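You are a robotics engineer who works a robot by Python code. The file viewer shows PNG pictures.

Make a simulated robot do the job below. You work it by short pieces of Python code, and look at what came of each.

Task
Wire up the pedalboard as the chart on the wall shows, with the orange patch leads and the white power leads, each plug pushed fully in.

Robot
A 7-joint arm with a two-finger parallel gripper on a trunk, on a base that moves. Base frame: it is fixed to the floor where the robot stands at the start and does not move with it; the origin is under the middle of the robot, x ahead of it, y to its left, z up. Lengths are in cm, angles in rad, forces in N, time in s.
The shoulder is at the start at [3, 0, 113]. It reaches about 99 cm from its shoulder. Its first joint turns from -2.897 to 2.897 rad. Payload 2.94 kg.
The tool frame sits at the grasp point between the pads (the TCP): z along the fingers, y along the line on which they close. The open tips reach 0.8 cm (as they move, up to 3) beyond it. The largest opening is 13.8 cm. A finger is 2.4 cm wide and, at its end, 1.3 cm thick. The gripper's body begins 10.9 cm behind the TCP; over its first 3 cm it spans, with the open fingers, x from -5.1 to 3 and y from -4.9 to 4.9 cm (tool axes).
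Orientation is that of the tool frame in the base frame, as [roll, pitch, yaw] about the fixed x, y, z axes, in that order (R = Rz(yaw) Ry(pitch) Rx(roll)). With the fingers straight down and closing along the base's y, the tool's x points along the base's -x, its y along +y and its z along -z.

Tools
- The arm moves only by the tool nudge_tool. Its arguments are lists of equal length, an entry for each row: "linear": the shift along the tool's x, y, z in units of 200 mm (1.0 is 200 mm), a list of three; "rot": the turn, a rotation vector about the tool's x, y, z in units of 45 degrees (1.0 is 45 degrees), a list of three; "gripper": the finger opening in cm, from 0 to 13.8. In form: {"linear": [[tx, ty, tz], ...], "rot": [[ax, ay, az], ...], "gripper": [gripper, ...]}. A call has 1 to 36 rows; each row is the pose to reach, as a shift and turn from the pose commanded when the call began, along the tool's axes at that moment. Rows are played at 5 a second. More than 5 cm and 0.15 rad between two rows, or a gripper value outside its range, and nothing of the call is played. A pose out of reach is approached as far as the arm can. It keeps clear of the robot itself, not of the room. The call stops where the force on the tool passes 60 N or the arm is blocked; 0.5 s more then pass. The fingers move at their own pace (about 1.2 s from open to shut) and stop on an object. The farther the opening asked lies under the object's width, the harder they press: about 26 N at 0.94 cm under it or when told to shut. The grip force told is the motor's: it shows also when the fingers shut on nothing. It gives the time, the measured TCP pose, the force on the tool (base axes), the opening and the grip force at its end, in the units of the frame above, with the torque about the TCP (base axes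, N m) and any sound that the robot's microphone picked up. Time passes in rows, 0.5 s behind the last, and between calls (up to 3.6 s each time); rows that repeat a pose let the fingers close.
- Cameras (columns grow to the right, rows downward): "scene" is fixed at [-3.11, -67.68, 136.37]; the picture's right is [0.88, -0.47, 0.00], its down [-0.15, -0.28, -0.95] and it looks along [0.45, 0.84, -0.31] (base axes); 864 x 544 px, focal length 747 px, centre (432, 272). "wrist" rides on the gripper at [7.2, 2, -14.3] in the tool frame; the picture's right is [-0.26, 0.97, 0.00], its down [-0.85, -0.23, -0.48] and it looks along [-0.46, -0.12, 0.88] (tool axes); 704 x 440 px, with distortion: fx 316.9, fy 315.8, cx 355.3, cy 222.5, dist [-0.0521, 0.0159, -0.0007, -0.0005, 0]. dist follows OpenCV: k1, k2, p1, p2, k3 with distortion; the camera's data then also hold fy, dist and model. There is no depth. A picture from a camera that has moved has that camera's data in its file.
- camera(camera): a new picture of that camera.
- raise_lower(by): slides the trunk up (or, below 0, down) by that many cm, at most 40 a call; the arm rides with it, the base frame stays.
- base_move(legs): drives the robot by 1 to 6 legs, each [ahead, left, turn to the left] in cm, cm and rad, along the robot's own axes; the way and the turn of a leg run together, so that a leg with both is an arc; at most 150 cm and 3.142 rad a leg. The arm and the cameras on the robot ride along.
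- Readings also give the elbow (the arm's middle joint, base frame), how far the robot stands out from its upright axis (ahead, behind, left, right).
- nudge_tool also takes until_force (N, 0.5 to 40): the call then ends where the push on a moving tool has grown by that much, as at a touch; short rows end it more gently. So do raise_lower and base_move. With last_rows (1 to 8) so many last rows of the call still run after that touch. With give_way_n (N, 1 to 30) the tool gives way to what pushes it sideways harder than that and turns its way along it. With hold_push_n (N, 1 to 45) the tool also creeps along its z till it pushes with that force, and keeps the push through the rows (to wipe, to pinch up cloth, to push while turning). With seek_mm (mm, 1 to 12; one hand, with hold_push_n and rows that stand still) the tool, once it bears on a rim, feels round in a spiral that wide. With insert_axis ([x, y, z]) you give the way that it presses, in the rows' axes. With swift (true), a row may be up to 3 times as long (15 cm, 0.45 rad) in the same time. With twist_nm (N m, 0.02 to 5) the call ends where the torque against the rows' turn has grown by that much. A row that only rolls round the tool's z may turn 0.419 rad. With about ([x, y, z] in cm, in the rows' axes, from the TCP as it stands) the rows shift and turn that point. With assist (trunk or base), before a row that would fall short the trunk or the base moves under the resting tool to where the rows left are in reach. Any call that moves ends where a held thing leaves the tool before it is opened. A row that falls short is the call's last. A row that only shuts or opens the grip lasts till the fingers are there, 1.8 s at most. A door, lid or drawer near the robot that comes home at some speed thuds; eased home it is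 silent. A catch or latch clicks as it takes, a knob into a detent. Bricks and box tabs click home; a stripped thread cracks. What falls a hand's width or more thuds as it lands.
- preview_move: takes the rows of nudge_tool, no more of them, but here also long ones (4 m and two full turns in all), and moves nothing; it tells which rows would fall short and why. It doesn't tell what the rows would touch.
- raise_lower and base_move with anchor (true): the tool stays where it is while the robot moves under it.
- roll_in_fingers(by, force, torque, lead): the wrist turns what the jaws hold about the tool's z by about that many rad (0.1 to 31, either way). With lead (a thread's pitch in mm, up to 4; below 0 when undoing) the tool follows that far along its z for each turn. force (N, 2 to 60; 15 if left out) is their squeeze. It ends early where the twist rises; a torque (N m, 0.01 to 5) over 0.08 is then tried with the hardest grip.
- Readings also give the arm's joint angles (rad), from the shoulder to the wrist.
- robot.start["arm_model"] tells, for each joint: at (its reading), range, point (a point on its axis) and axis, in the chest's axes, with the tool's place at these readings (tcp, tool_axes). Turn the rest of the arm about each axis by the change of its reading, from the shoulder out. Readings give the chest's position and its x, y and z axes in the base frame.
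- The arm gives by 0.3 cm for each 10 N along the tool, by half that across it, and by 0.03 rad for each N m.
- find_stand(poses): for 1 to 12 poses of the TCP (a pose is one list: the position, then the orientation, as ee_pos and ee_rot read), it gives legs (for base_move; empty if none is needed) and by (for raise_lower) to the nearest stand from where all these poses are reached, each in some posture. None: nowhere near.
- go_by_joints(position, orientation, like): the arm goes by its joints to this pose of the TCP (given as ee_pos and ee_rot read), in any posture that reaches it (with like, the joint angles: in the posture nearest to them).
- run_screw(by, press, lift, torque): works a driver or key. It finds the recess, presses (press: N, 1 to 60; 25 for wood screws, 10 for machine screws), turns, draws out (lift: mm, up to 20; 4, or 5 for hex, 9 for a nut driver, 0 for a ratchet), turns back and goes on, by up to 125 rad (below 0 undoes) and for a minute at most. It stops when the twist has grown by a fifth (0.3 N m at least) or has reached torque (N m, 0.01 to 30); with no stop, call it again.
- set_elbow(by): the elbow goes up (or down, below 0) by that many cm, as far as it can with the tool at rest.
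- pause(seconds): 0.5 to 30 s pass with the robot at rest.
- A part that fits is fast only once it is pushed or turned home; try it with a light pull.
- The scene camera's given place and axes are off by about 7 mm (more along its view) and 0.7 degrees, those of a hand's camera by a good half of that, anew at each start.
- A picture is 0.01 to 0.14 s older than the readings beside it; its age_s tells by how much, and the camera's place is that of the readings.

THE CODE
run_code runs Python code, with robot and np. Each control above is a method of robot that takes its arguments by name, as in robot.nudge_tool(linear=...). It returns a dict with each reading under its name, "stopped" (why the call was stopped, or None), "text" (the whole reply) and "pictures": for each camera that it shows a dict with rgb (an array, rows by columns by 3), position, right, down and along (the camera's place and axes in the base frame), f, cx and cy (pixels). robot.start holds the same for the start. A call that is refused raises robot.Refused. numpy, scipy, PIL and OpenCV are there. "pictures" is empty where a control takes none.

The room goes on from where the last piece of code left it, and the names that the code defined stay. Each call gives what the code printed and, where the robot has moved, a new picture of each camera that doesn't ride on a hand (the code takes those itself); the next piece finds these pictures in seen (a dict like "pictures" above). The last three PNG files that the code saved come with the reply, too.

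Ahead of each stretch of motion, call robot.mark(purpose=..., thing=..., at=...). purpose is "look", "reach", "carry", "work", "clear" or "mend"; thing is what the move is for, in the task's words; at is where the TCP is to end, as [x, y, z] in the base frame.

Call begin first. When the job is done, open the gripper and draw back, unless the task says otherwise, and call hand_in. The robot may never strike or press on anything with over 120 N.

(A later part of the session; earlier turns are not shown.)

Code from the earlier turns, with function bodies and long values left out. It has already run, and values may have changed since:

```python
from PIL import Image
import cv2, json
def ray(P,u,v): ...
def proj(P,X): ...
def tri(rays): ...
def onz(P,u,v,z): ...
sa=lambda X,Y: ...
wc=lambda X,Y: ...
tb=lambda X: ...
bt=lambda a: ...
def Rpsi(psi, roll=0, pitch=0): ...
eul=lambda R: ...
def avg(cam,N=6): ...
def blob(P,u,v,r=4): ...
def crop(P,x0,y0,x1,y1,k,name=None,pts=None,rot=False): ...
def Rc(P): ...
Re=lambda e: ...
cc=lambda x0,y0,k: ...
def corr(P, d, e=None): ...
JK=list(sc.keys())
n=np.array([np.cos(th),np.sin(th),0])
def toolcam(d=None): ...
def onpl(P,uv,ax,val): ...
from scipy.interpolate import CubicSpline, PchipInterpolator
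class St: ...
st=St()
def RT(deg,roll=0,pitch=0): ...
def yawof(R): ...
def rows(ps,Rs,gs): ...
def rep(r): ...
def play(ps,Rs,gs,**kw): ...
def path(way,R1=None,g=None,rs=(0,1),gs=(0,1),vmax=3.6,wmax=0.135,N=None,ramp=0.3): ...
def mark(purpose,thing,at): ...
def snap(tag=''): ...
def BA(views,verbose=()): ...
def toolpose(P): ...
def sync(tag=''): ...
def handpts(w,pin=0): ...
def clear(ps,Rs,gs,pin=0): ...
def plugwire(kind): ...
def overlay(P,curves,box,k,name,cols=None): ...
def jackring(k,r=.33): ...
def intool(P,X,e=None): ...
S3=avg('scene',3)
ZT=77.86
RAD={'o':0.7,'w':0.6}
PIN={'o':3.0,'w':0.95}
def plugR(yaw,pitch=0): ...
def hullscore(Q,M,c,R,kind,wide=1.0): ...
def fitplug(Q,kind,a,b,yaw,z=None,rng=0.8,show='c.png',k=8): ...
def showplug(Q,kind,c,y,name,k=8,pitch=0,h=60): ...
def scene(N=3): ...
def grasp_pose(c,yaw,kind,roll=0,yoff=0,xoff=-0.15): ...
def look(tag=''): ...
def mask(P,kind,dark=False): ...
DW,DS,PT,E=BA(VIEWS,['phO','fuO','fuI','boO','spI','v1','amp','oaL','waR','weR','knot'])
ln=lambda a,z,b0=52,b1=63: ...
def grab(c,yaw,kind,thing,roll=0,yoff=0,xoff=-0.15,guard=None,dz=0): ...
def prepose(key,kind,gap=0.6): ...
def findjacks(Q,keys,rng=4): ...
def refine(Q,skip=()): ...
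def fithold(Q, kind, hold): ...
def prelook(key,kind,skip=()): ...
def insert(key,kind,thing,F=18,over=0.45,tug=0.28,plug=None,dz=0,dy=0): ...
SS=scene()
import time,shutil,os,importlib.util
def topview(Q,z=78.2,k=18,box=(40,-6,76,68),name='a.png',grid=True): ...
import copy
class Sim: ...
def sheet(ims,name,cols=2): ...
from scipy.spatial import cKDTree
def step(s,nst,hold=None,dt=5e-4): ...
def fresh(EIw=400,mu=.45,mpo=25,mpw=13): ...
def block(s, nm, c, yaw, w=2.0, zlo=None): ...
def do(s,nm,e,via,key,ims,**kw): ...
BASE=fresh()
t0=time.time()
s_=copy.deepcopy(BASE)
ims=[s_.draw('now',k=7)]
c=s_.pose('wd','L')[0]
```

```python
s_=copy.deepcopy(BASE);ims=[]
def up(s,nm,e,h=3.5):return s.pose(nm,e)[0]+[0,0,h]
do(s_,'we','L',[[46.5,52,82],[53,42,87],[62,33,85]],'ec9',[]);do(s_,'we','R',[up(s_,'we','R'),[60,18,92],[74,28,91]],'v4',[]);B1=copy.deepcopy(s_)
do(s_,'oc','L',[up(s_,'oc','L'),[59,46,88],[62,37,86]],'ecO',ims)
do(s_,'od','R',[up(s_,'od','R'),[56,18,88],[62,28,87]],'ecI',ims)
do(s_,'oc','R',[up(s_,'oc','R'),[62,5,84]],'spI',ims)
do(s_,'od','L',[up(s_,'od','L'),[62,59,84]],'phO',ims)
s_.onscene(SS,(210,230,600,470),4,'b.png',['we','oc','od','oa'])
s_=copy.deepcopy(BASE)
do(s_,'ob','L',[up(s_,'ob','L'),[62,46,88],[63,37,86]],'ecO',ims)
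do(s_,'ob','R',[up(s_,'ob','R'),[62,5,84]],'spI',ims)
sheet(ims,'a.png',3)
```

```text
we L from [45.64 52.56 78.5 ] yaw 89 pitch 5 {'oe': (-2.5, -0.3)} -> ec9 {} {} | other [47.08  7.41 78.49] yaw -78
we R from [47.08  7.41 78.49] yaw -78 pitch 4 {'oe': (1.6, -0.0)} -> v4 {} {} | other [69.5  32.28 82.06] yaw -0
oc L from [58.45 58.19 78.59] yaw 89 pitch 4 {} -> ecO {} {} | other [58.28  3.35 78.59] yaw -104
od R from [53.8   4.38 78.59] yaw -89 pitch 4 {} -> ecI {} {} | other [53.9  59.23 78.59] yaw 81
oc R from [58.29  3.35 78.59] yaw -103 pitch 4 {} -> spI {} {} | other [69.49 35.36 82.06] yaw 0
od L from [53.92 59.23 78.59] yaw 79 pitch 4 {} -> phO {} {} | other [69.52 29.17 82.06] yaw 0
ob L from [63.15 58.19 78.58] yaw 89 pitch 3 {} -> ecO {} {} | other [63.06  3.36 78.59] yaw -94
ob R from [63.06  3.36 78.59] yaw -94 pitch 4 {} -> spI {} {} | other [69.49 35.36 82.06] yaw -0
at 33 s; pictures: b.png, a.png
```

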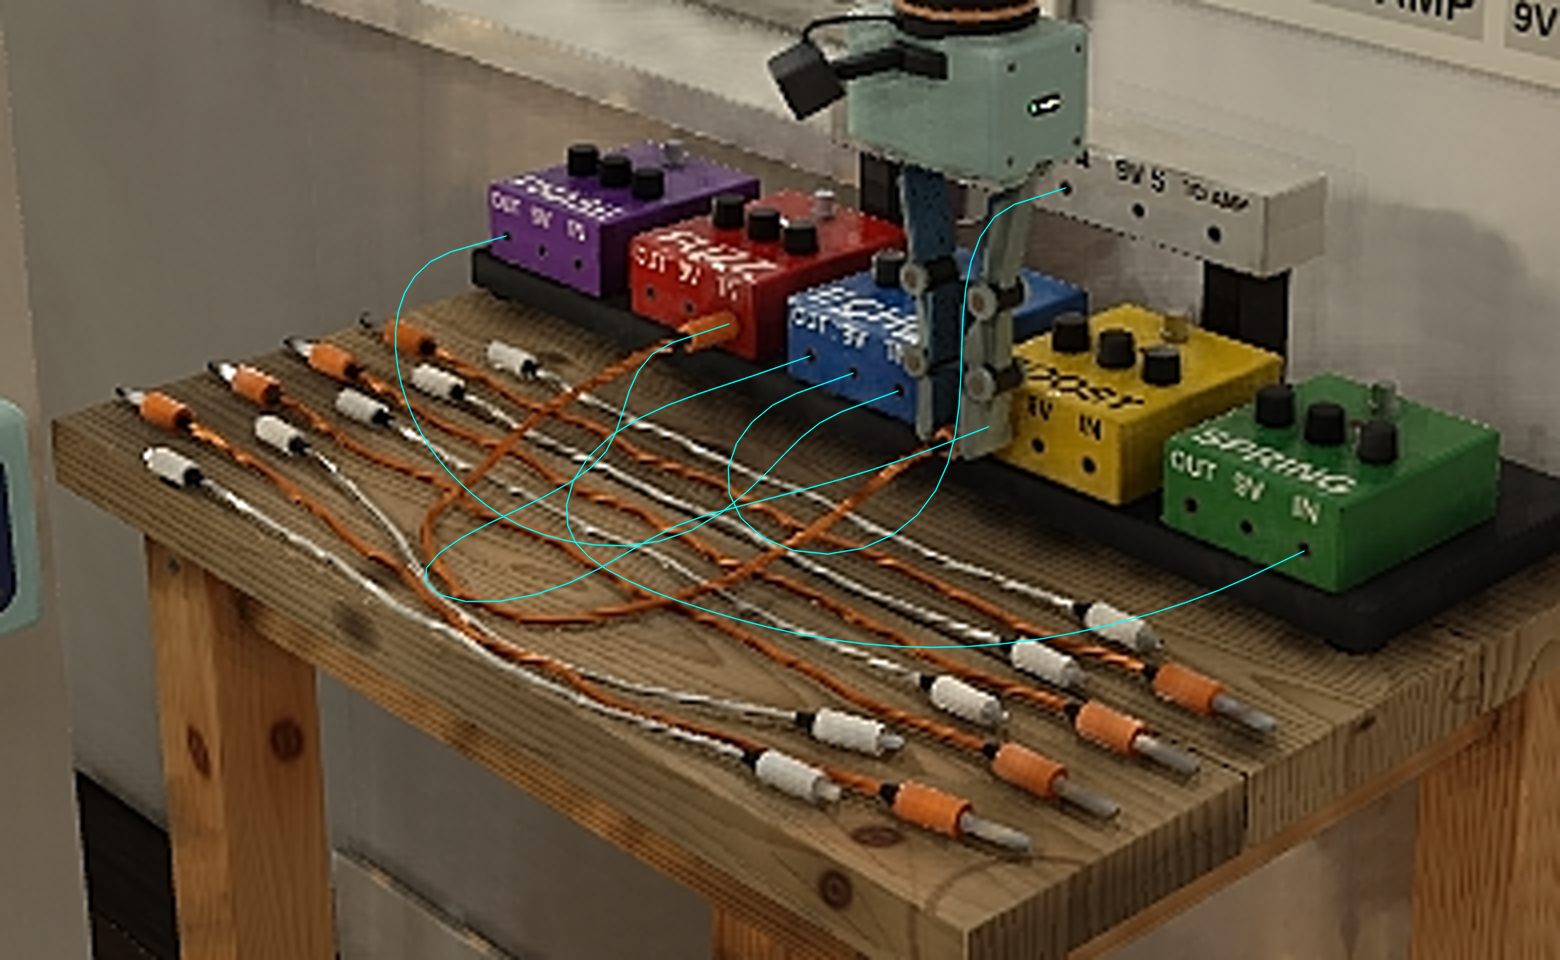

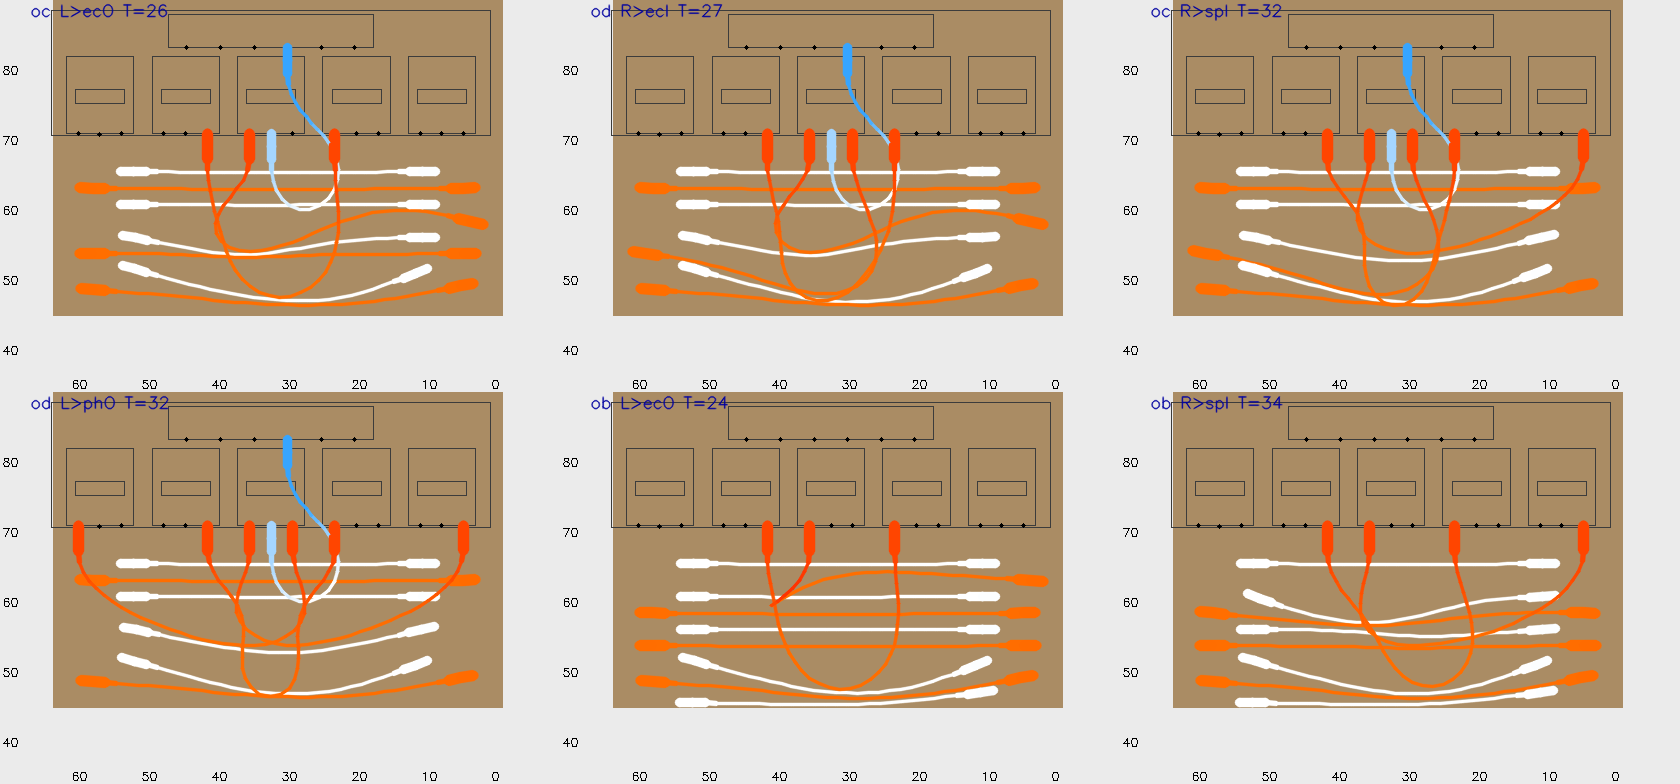

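```python
s_=copy.deepcopy(B1);ims=[]
do(s_,'wa','L',[up(s_,'wa','L')+[0,1,0],[63,68,95],[62,68,102],[61,55,99],[62,45,88]],'fu9',ims,yaws=[90,90,70,25,0])
do(s_,'wa','R',[up(s_,'wa','R'),[68,37,90],[75,43,91]],'v1',ims)
do(s_,'wb','L',[up(s_,'wb','L')+[0,1,0],[60,68,93],[60,72,98],[61,64,94],[63,57.5,85]],'ph9',ims,yaws=[90,90,70,25,0])
do(s_,'wb','R',[up(s_,'wb','R'),[66,36,91],[75,39,91]],'v2',ims)
do(s_,'wc','R',[up(s_,'wc','R')+[0,-1,0],[56,0,91],[56,-1,97],[58,10,97],[62,19,88]],'bo9',ims,yaws=[-90,-90,-70,-25,0])
do(s_,'wc','L',[up(s_,'wc','L'),[63,35,91],[75,35,91]],'v3',ims)
sheet(ims,'a.png',3);s_.onscene(SS,(210,230,600,470),4,'b.png',['we','wa','wb','wc','oa']);B2=copy.deepcopy(s_)
```

```text
wa L from [65.47 52.37 78.49] yaw 90 pitch 4 {'ob': (2.4, -0.2)} -> fu9 {} {} | other [64.05 36.17 78.74] yaw -18
wa R from [64.05 36.17 78.74] yaw -18 pitch -1 {} -> v1 {} {} | other [69.47 44.49 82.06] yaw 0
wb L from [60.8  52.37 78.49] yaw 89 pitch 4 {'ob': (-2.3, -0.2), 'oc': (2.4, -0.2)} -> ph9 {} {} | other [59.36 36.76 78.49] yaw -68
wb R from [59.36 36.76 78.49] yaw -68 pitch -1 {'wa': (1.9, -0.3), 'oc': (-1.1, -0.4)} -> v2 {} {} | other [69.46 56.72 82.06] yaw 0
wc R from [56.07  9.92 78.49] yaw -91 pitch 4 {'oc': (2.3, -0.2), 'od': (-2.3, -0.2)} -> bo9 {} {} | other [55.08 34.21 78.49] yaw 56
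wc L from [55.08 34.21 78.49] yaw 56 pitch -1 {'od': (1.6, -0.4)} -> v3 {} {} | other [69.54 20.08 82.06] yaw -0
at 33 s; pictures: a.png, b.png
```

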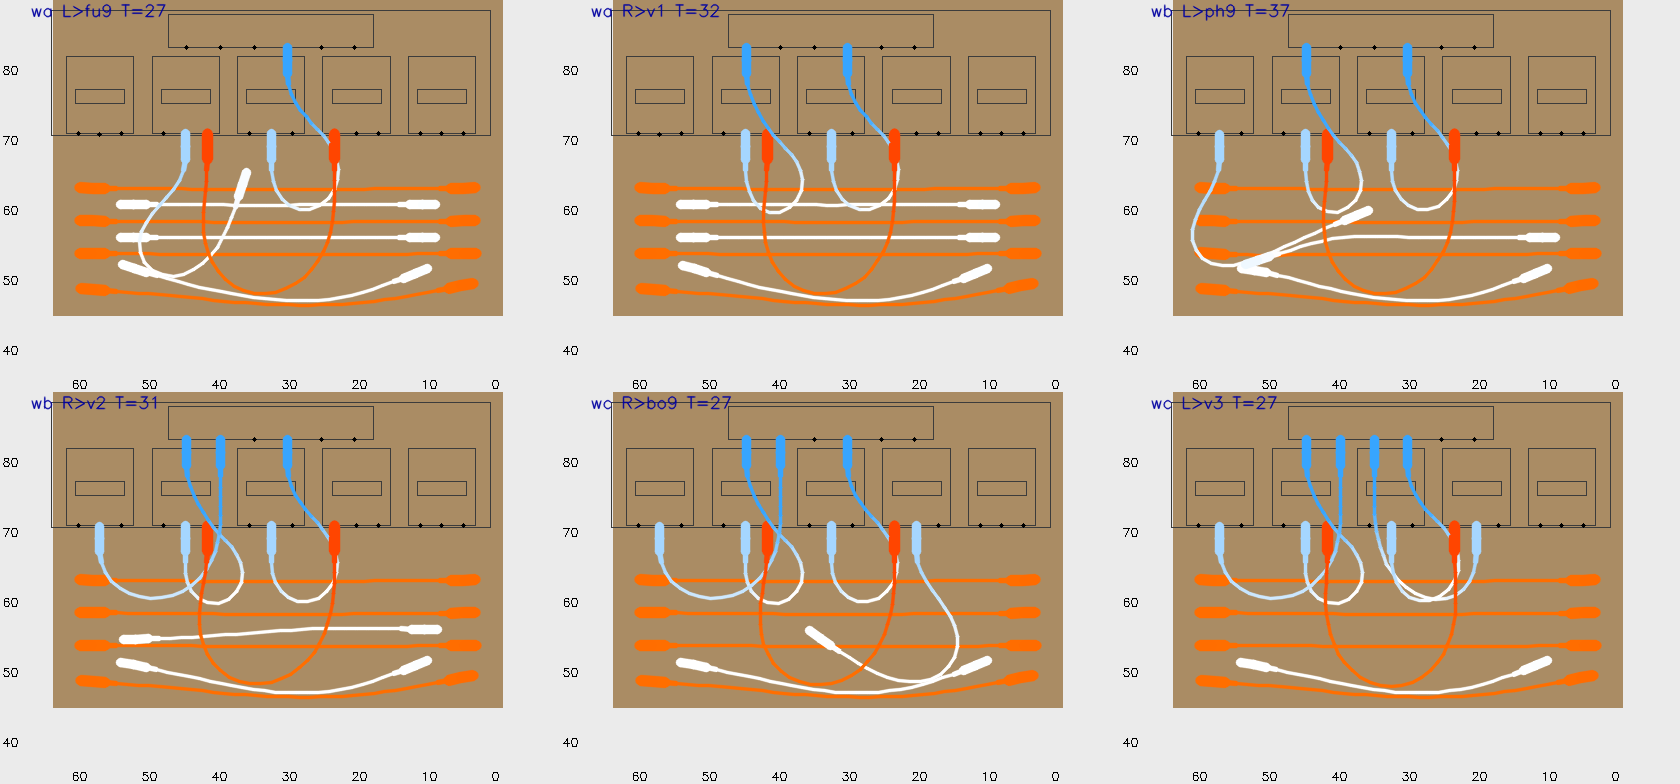

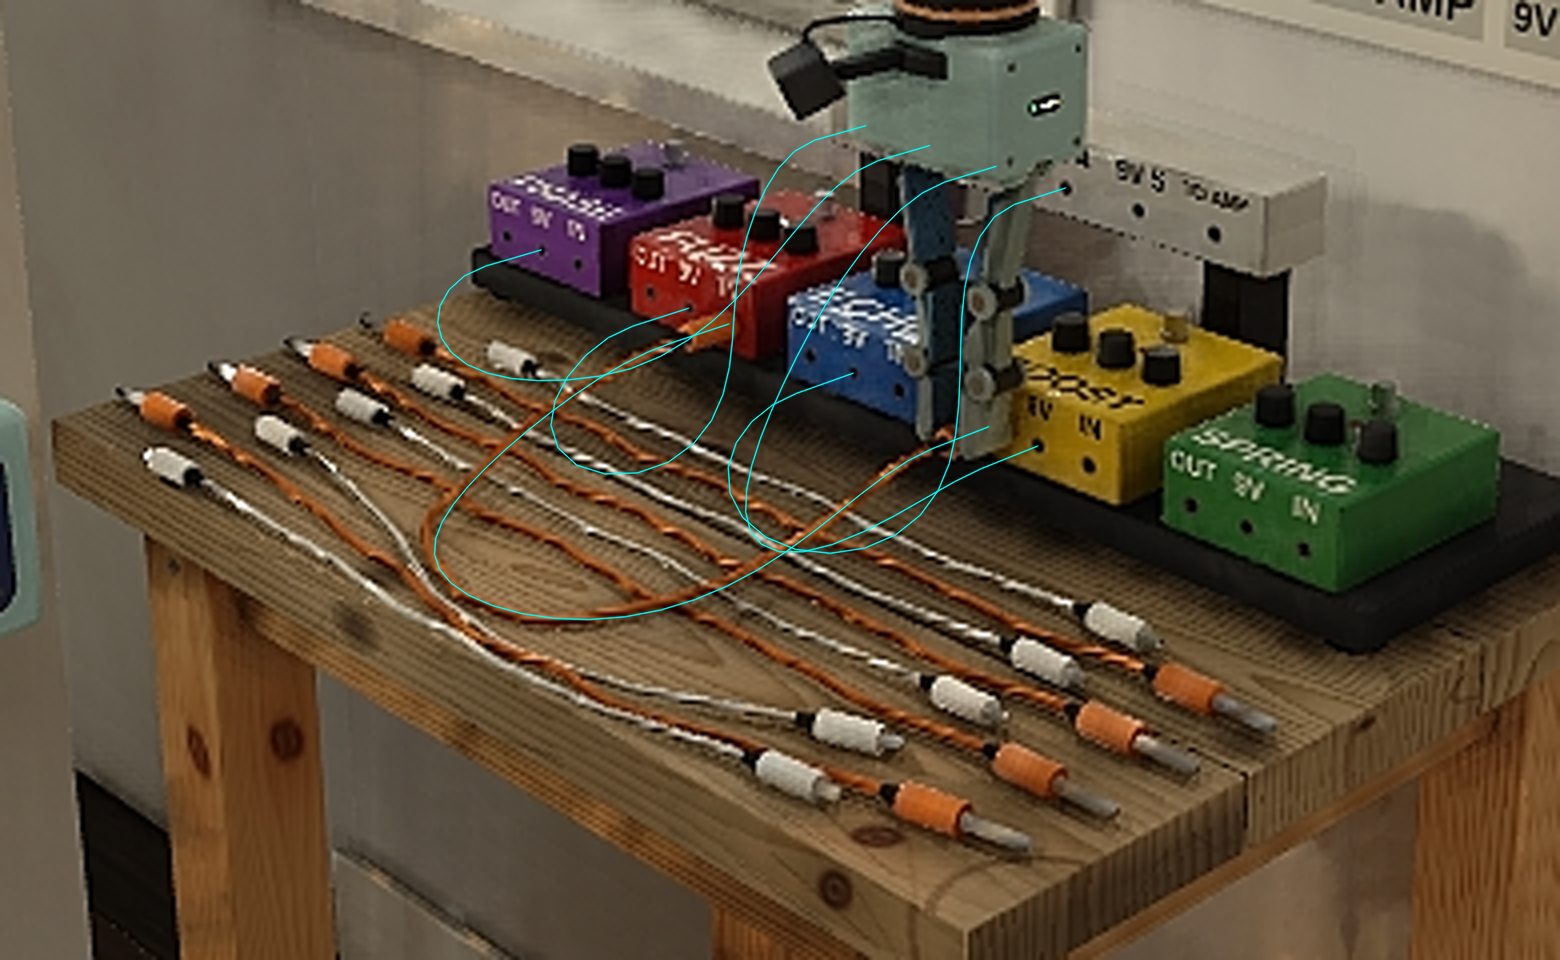

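```python
ims=[]
s_=copy.deepcopy(B1)
do(s_,'wc','R',[up(s_,'wc','R'),[61,18,86]],'bo9',[]);do(s_,'wc','L',[up(s_,'wc','L'),[60,42,90],[73,35,92]],'v3',ims)
s_=copy.deepcopy(B2)
do(s_,'oc','L',[up(s_,'oc','L'),[57,46,88],[61,36,88]],'ecO',[])
do(s_,'od','R',[up(s_,'od','R'),[55,18,88],[61,28,88]],'ecI',ims)
do(s_,'wd','L',[up(s_,'wd','L'),[58,40,90],[73,27,92]],'v5',ims)
do(s_,'wd','R',[up(s_,'wd','R'),[61,8,86]],'sp9',ims)
B3=copy.deepcopy(s_)
do(s_,'ob','R',[up(s_,'ob','R')+[0,-1,0],[58,-10,95],[54,-16,108],[55,-5,106],[61,10,90]],'spO',ims,yaws=[-90,-90,-80,-40,0])
s_=copy.deepcopy(B1)
do(s_,'ob','R',[up(s_,'ob','R')+[0,-1,0],[63,-8,92],[63,-12,100],[62,0,98],[63,10,87]],'spO',ims,yaws=[-90,-90,-80,-40,0])
sheet(ims,'a.png',3)
```

```text
wc R from [56.1  10.23 78.49] yaw -90 pitch 4 {'oc': (2.3, -0.2), 'od': (-2.4, -0.2)} -> bo9 {} {} | other [56.1  52.48 78.49] yaw 87
wc L from [56.1  52.48 78.49] yaw 87 pitch 4 {'oc': (-2.3, -0.2), 'od': (2.4, -0.2)} -> v3 {} {} | other [69.54 20.08 82.06] yaw -0
oc L from [58.44 58.19 78.59] yaw 90 pitch 4 {} -> ecO {} {'wc': (-1.1, 2.7)} | other [58.33  3.79 78.59] yaw -102
od R from [53.8   4.38 78.59] yaw -90 pitch 4 {} -> ecI {} {} | other [54.04 59.84 78.59] yaw 78
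wd L from [51.11 52.36 78.49] yaw 77 pitch 4 {'od': (-1.2, -0.3)} -> v5 {} {} | other [50.83 10.81 78.46] yaw -104
wd R from [50.83 10.81 78.46] yaw -104 pitch 0 {'oe': (-2.5, -0.3)} -> sp9 {} {} | other [81.77 25.1  89.22] yaw 0
ob R from [63.15  4.41 78.59] yaw -89 pitch 4 {} -> spO {} {} | other [61.6  24.78 78.56] yaw 69
ob R from [63.15  4.41 78.59] yaw -89 pitch 4 {} -> spO {} {} | other [63.37 33.95 78.59] yaw 94
at 33 s; pictures: a.png
```

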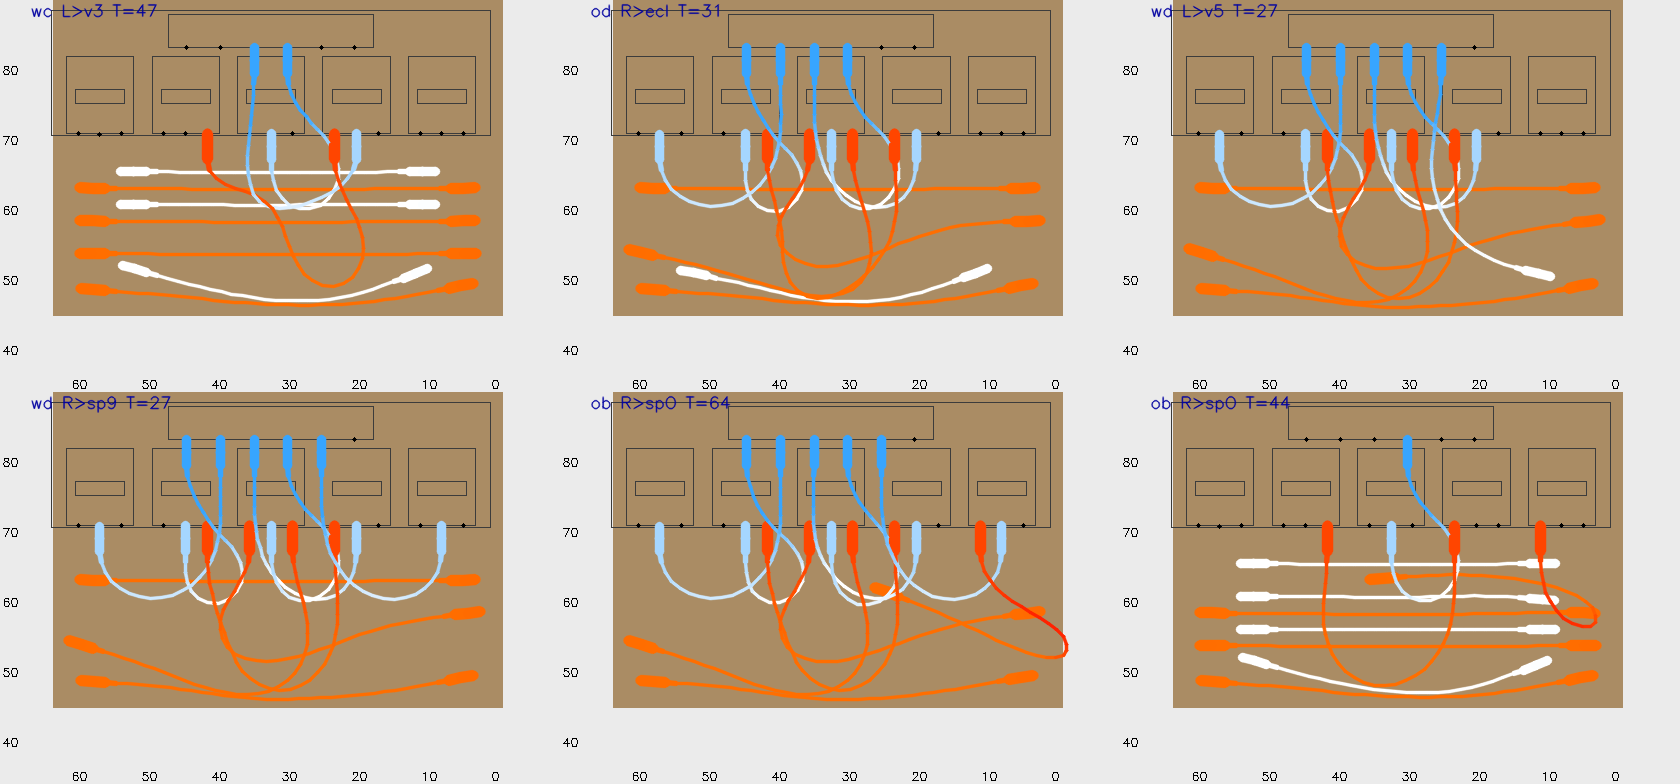

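```python
def auto(s,nm,e,key,ims,af=None):
    c=s.pose(nm,e)[0];j=tb(PT[key]);bar=j[2]>85
    if bar: via=[c+[0,0,3.5],[af or max(c[0],57),c[1]*.4+j[1]*.6,90],[72,j[1]*.95+c[1]*.05,92]]
    elif abs(c[1]-j[1])<9: via=[c+[0,0,3.5],[max(c[0],61.5),j[1]*.9+c[1]*.1,85]]
    else: via=[c+[0,0,3.5],[af or min(max(c[0],54),60),c[1]*.45+j[1]*.55,89],[62,j[1]*.95+c[1]*.05,87]]
    do(s,nm,e,via,key,ims)
def runseq(s,seq,name):
    ims=[]
    for it in seq:
        if callable(it):it(s,ims)
        else:auto(s,*it.split(),ims)
    sheet([cv2.resize(i,None,fx=.8,fy=.8,interpolation=cv2.INTER_AREA) for i in ims],name,4);return s
pullW1=lambda s,ims:do(s,'wa','L',[up(s,'wa','L')+[0,1,0],[63,68,95],[62,68,102],[61,55,99],[62,45,88]],'fu9',ims,yaws=[90,90,70,25,0])
pullW2=lambda s,ims:do(s,'wa','L',[up(s,'wa','L')+[0,1,0],[64,68,93],[64,72,98],[63,64,94],[64,57.5,85]],'ph9',ims,yaws=[90,90,70,25,0])
t0=time.time()
sA=runseq(copy.deepcopy(B1),['oc R ecI','ob L ecO','wb R bo9','wb L v3','wc R sp9','wc L v5','od R spO','od L amp',pullW2,'wa R v2','wd R fu9','wd L v1','oe R fuO','oe L phI','oc L phO','ob R spI'],'a.png');print(time.time()-t0)
```

```text
oc R from [58.45  4.41 78.59] yaw -89 pitch 4 {} -> ecI {} {} | other [58.27 59.22 78.59] yaw 103
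ob L from [63.15 58.19 78.59] yaw 89 pitch 4 {} -> ecO {} {} | other [63.07  4.1  78.59] yaw -98
wb R from [60.8  10.23 78.49] yaw -90 pitch 4 {} -> bo9 {} {} | other [60.99 51.3  78.49] yaw 83
wb L from [60.99 51.3  78.49] yaw 83 pitch 4 {} -> v3 {} {} | other [69.54 20.08 82.06] yaw -0
wc R from [56.12 10.61 78.49] yaw -78 pitch 4 {'od': (-2.3, -0.2)} -> sp9 {} {} | other [53.67 41.36 78.49] yaw 80
wc L from [53.67 41.36 78.49] yaw 80 pitch 4 {'oc': (-0.8, -0.4), 'od': (0.8, -0.4)} -> v5 {} {} | other [69.57  7.87 82.06] yaw -0
od R from [53.8   4.38 78.59] yaw -89 pitch 4 {} -> spO {} {} | other [53.61 55.53 78.59] yaw 83
od L from [53.61 55.53 78.59] yaw 83 pitch 4 {} -> amp {} {} | other [69.56 10.98 82.06] yaw -0
wa L from [65.47 52.37 78.49] yaw 90 pitch 4 {} -> ph9 {} {} | other [66.08 37.78 78.46] yaw -20
wa R from [66.08 37.78 78.46] yaw -20 pitch 1 {'oa': (2.7, 3.5), 'wb': (-2.3, 3.6), 'ob': (-2.4, 3.6)} -> v2 {} {} | other [69.46 56.72 82.06] yaw -0
wd R from [51.09 11.23 78.49] yaw -71 pitch 4 {} -> fu9 {'wa': (-2.2, -0.3)} {} | other [52.09 55.28 78.49] yaw 60
wd L from [52.09 55.28 78.49] yaw 60 pitch 4 {} -> v1 {} {} | other [69.47 44.49 82.06] yaw -0
oe R from [49.28  4.71 78.59] yaw -78 pitch 4 {} -> fuO {} {'wd': (1.4, 2.8)} | other [48.97 59.94 78.57] yaw 58
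oe L from [48.97 59.94 78.57] yaw 58 pitch 2 {} -> phI {} {} | other [69.48 47.58 82.06] yaw 0
oc L from [58.55 59.45 78.59] yaw 77 pitch 4 {} -> phO {} {} | other [69.52 29.17 82.06] yaw 0
ob R from [62.98  4.1  78.6 ] yaw -113 pitch 5 {} -> spI {} {} | other [69.49 35.36 82.06] yaw 0
108.21060276031494
at 33 s; pictures: a.png
```

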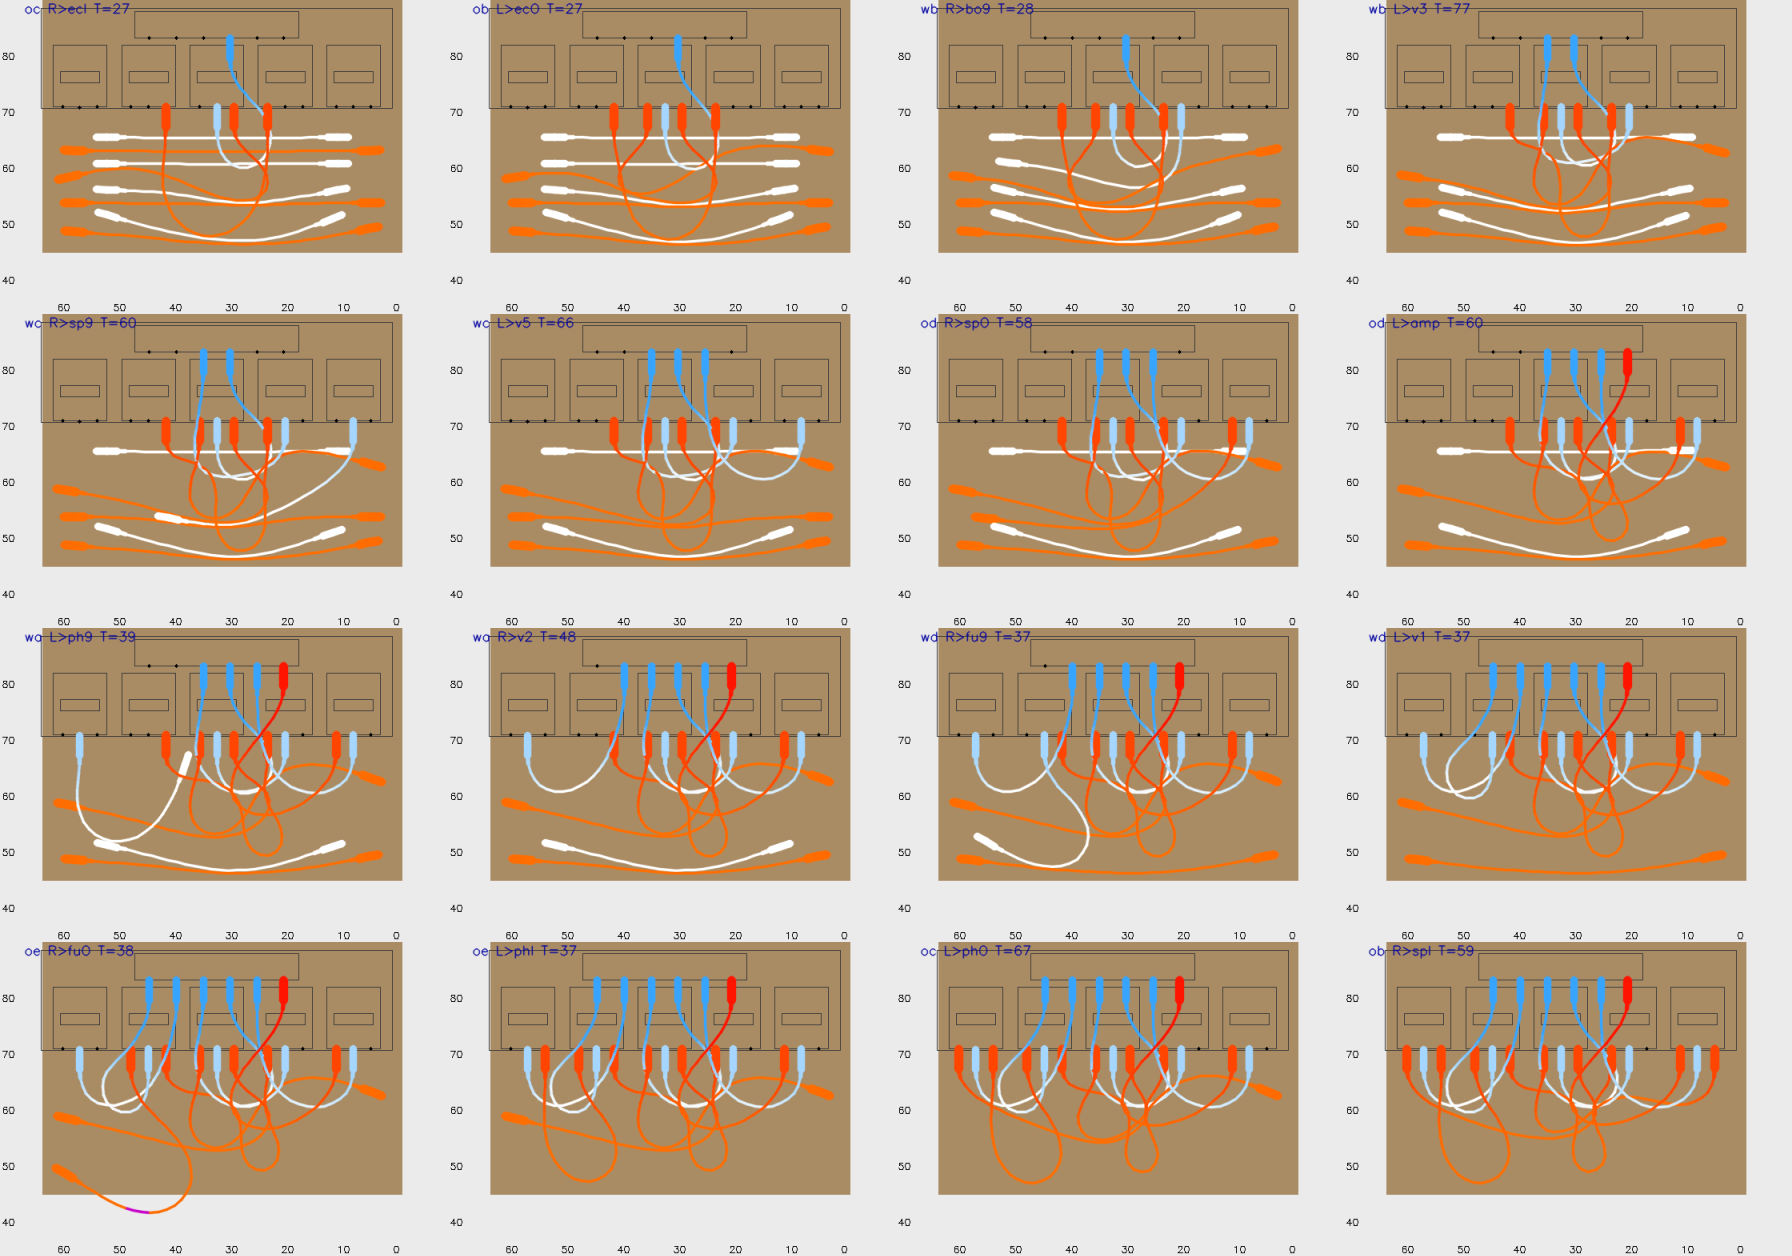

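```python
t0=time.time()
s1=runseq(copy.deepcopy(B1),['oc R ecI','ob L ecO','wb R bo9','wb L v3'],'b.png')
ims=[]
def tryit(f,nm,e2,key2):
    s=copy.deepcopy(s1);f(s,ims);auto(s,nm,e2,key2,ims);return s
tryit(lambda s,ims:do(s,'wa','L',[up(s,'wa','L')+[0,1,0],[62,70,98],[58,74,108],[62,60,106],[73,46,94]],'v1',ims,yaws=[90,90,80,40,0]),'wa','R','fu9')
tryit(lambda s,ims:do(s,'wa','L',[up(s,'wa','L')+[0,1,0],[62,70,98],[58,74,108],[62,58,106],[73,41,94]],'v2',ims,yaws=[90,90,80,40,0]),'wa','R','ph9')
tryit(lambda s,ims:do(s,'wa','L',[up(s,'wa','L')+[0,1,0],[62,70,98],[58,74,108],[59,66,100],[62,57.5,87]],'ph9',ims,yaws=[90,90,80,40,0]),'wa','R','v2')
tryit(lambda s,ims:do(s,'wc','L',[up(s,'wc','L')+[0,1,0],[58,66,93],[58,71,103],[60,66,98],[62,57.5,87]],'ph9',ims,yaws=[85,80,60,30,0]),'wc','R','v2')
tryit(lambda s,ims:auto(s,'wc','L','v5',ims),'wc','R','sp9')
tryit(lambda s,ims:do(s,'wc','R',[up(s,'wc','R')+[0,-1,0],[58,-2,93],[58,-8,104],[60,-2,98],[62,7,87]],'sp9',ims,yaws=[-85,-80,-60,-30,0]),'wc','L','v5')
sheet([cv2.resize(i,None,fx=.8,fy=.8,interpolation=cv2.INTER_AREA) for i in ims],'a.png',4);print(time.time()-t0)
```

```text
oc R from [58.45  4.41 78.59] yaw -89 pitch 4 {} -> ecI {} {} | other [58.27 59.22 78.59] yaw 103
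ob L from [63.15 58.19 78.59] yaw 89 pitch 4 {} -> ecO {} {} | other [63.07  4.1  78.59] yaw -98
wb R from [60.8  10.23 78.49] yaw -90 pitch 4 {} -> bo9 {} {} | other [60.99 51.3  78.49] yaw 83
wb L from [60.99 51.3  78.49] yaw 83 pitch 4 {} -> v3 {} {} | other [69.54 20.08 82.06] yaw -0
wa L from [65.47 52.37 78.49] yaw 90 pitch 4 {} -> v1 {} {} | other [63.02 47.82 78.51] yaw -42
wa R from [63.02 47.82 78.51] yaw -42 pitch 7 {} -> fu9 {} {} | other [81.75 44.3  89.22] yaw 0
wa L from [65.47 52.37 78.49] yaw 90 pitch 4 {} -> v2 {} {} | other [62.62 49.82 78.5 ] yaw 39
wa R from [62.62 49.82 78.5 ] yaw 39 pitch 6 {} -> ph9 {} {} | other [81.75 39.51 89.22] yaw -0
wa L from [65.47 52.37 78.49] yaw 90 pitch 4 {} -> ph9 {} {} | other [62.76 47.16 78.53] yaw -21
wa R from [62.76 47.16 78.53] yaw -21 pitch -3 {} -> v2 {} {} | other [69.46 56.72 82.06] yaw 0
wc L from [56.16 52.13 78.49] yaw 77 pitch 4 {'oc': (-1.2, -0.3), 'od': (2.4, -0.3)} -> ph9 {} {} | other [53.22 40.53 78.68] yaw -79
wc R from [53.22 40.53 78.68] yaw -79 pitch 2 {} -> v2 {} {} | other [69.46 56.72 82.06] yaw -0
wc L from [56.16 52.13 78.49] yaw 77 pitch 4 {'oc': (-1.2, -0.3), 'od': (2.4, -0.3)} -> v5 {} {} | other [54.13 16.21 78.46] yaw -89
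wc R from [54.13 16.21 78.46] yaw -89 pitch -0 {'od': (-0.8, -0.4)} -> sp9 {} {} | other [81.77 25.1  89.22] yaw 0
wc R from [56.12 10.61 78.49] yaw -78 pitch 4 {'od': (-2.3, -0.2)} -> sp9 {} {} | other [53.83 22.24 78.5 ] yaw 73
wc L from [53.83 22.24 78.5 ] yaw 73 pitch -2 {'oa': (1.1, 0.9), 'od': (1.0, -0.4)} -> v5 {} {} | other [69.57  7.87 82.06] yaw -0
115.40248727798462
at 33 s; pictures: b.png, a.png
```

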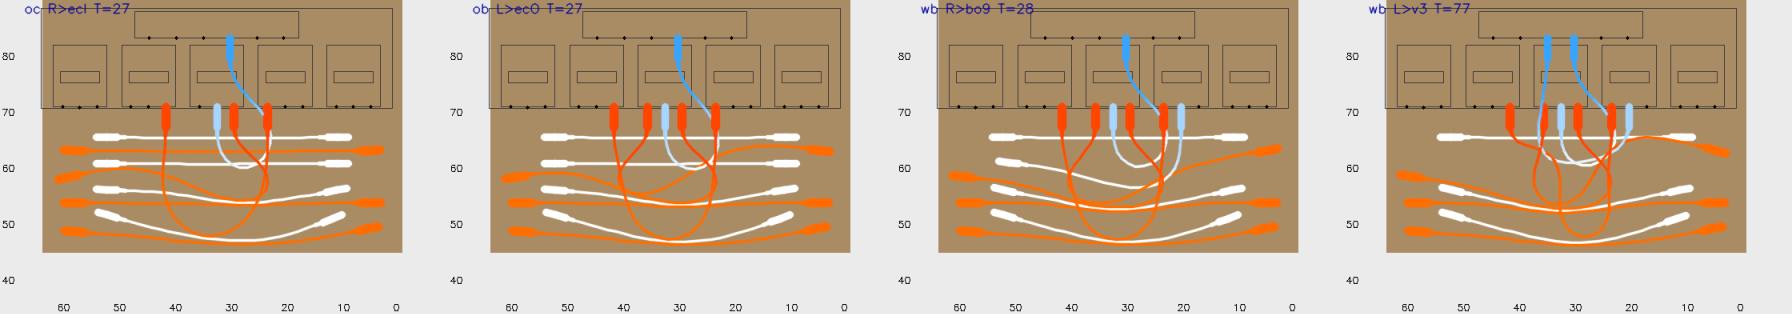

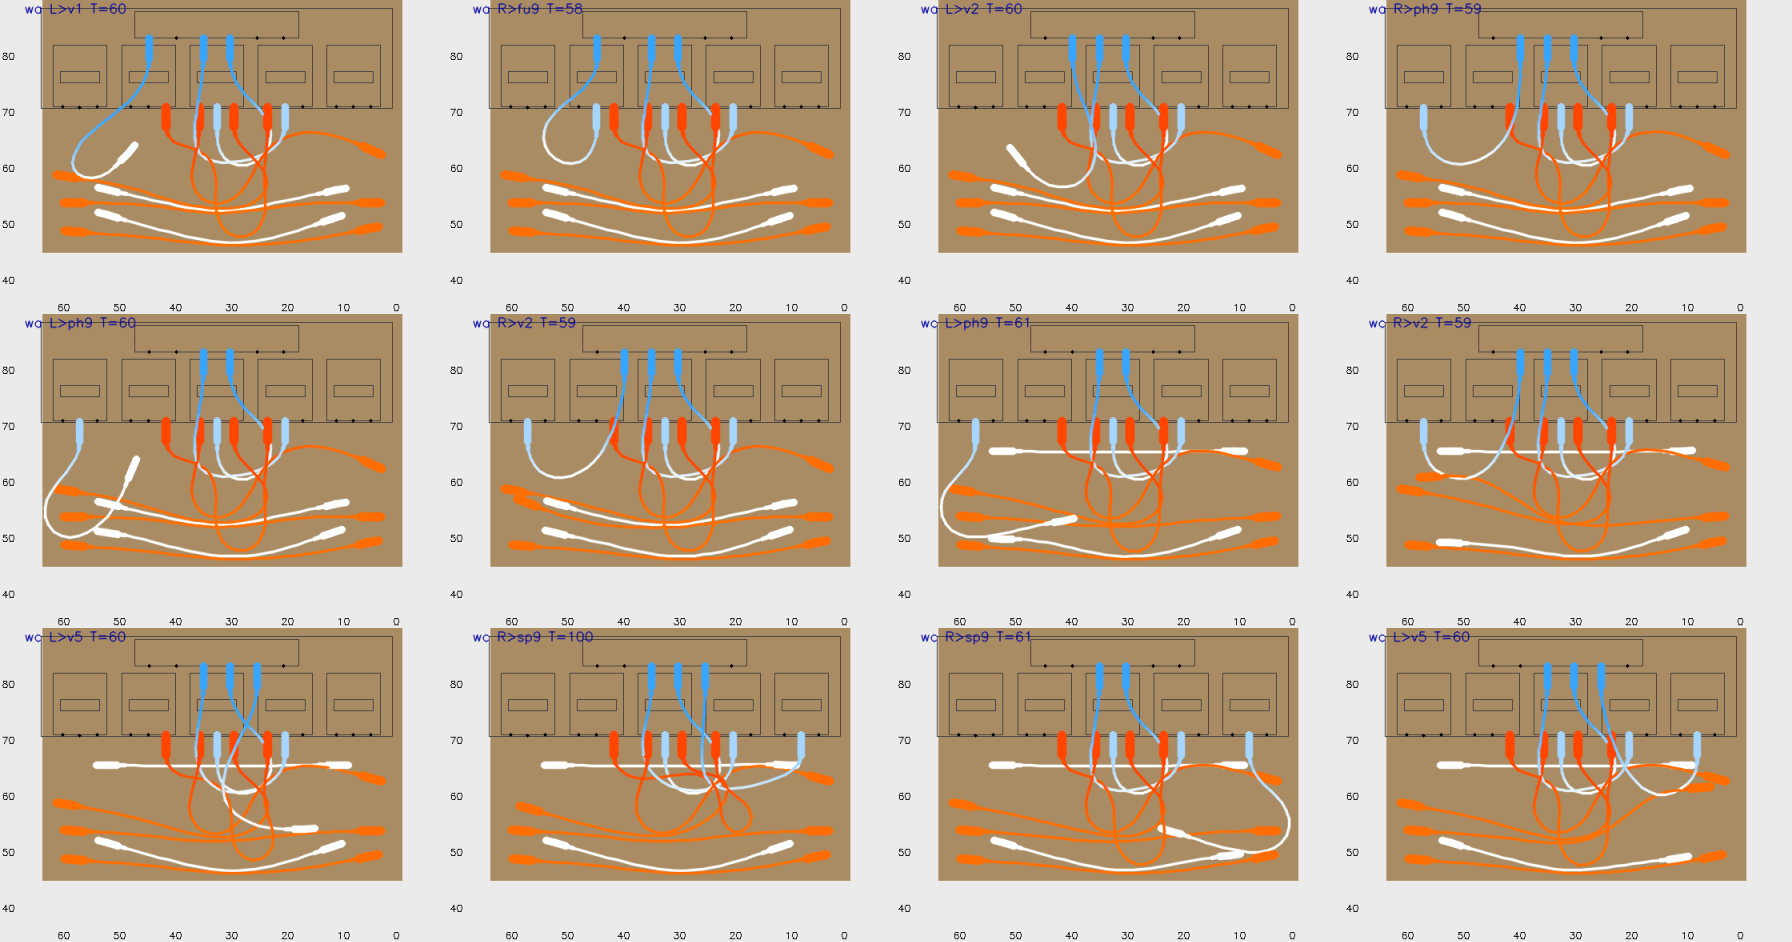

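```python
OPEN=1.95
def grasp_pose(c,yaw,kind,roll=0,yoff=0,xoff=-0.2):
    R=RT(yaw,roll=roll);zt=(80.97-ZT-RAD[kind])+0.025*abs(roll)
    return tb(bt(c)-R@np.array([xoff,yoff,zt])),R
def grab(c,yaw,kind,thing,roll=0,yoff=0,xoff=-0.2,guard=None,dz=0):
    gp,gR=grasp_pose(c,yaw,kind,roll,yoff,xoff);gp[2]+=dz;here=tb(st.p)
    mid=gp+[0,0,min(2.2,(here[2]-gp[2])*0.5)]
    ps,Rs,gs=path([mid,gp],gR,rs=(0,.55),vmax=1.6);clear(ps,Rs,gs)
    mark('reach',thing,gp);gc=2*RAD[kind]-1.1
    kw=dict(until_force=guard) if guard else {}
    r=play(ps+[ps[-1]]*4,Rs+[gR]*4,gs+[gs[-1]]+[gc]*3,**kw)
    st.hold=gR.T@(bt(c)-bt(gp));st.hold[1]=0
    return r
def release(thing):
    mark('clear',thing,tb(st.p));p=st.p+0.12*n;play([p]*2,[st.R]*2,[OPEN]*2)
def reach(c,yaw,kind,thing,via,roll=0,h=4.8,rs=(.2,.95)):
    gp,gR=grasp_pose(c,yaw,kind,roll);hov=gp+[0,0,h];here=tb(st.p)
    way=[here+[-0.25,0,2.0]]+[np.array(v,float) for v in via];d=way[-1]-hov;d[2]=0;d*=min(1,1.2/(np.linalg.norm(d)+1e-6))
    pl=path(way+[hov+d+[0,0,1.8],hov],gR,rs=rs);clear(*pl)
    mark('reach',thing,hov);play(*pl);Q=look('hover');crop(Q,0,0,704,440,2,'b.png');return Q
release('orange plug in BOOST OUT')
c0=np.array([45.57,52.65,78.46])
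Q=reach(c0,89,'w','white power lead, left plug',[[64,27,90.5],[50,46,91]])
c,y=fitplug(Q,'w',c0[0],c0[1],89)
```

```text
t 33.9 tcp [69.12 23.38 84.69] yaw 0.0 lean [ 0.   -0.09] err [-0.09  0.24 -0.03] F [0.81 0.3  0.  ] M [ 0.02 -0.01  0.02] w 1.97 0.1  
   ["joints allow a turn about the tool's z of: [3.84, -3.491]"]
rows 19 clear {'pedals': 0.29, 'knobs': 3.59, 'bar': 9.38}
t 38.0 tcp [45.58 52.56 85.77] yaw 88.7 lean [-0.1  -0.51] err [0.01 0.11 0.  ] F [0.74 0.42 0.1 ] M [-0.01 -0.01 -0.01] w 1.97 0.1  
   ["joints allow a turn about the tool's z of: [4.887, -3.142]"]
cam-cmd [-0.07  0.19  0.08] ee-cmd [0.01 0.11 0.  ]
plug [45.54 52.78 78.46] yaw 92.3 score 307
at 38 s; pictures: scene, b.png, c.png
```

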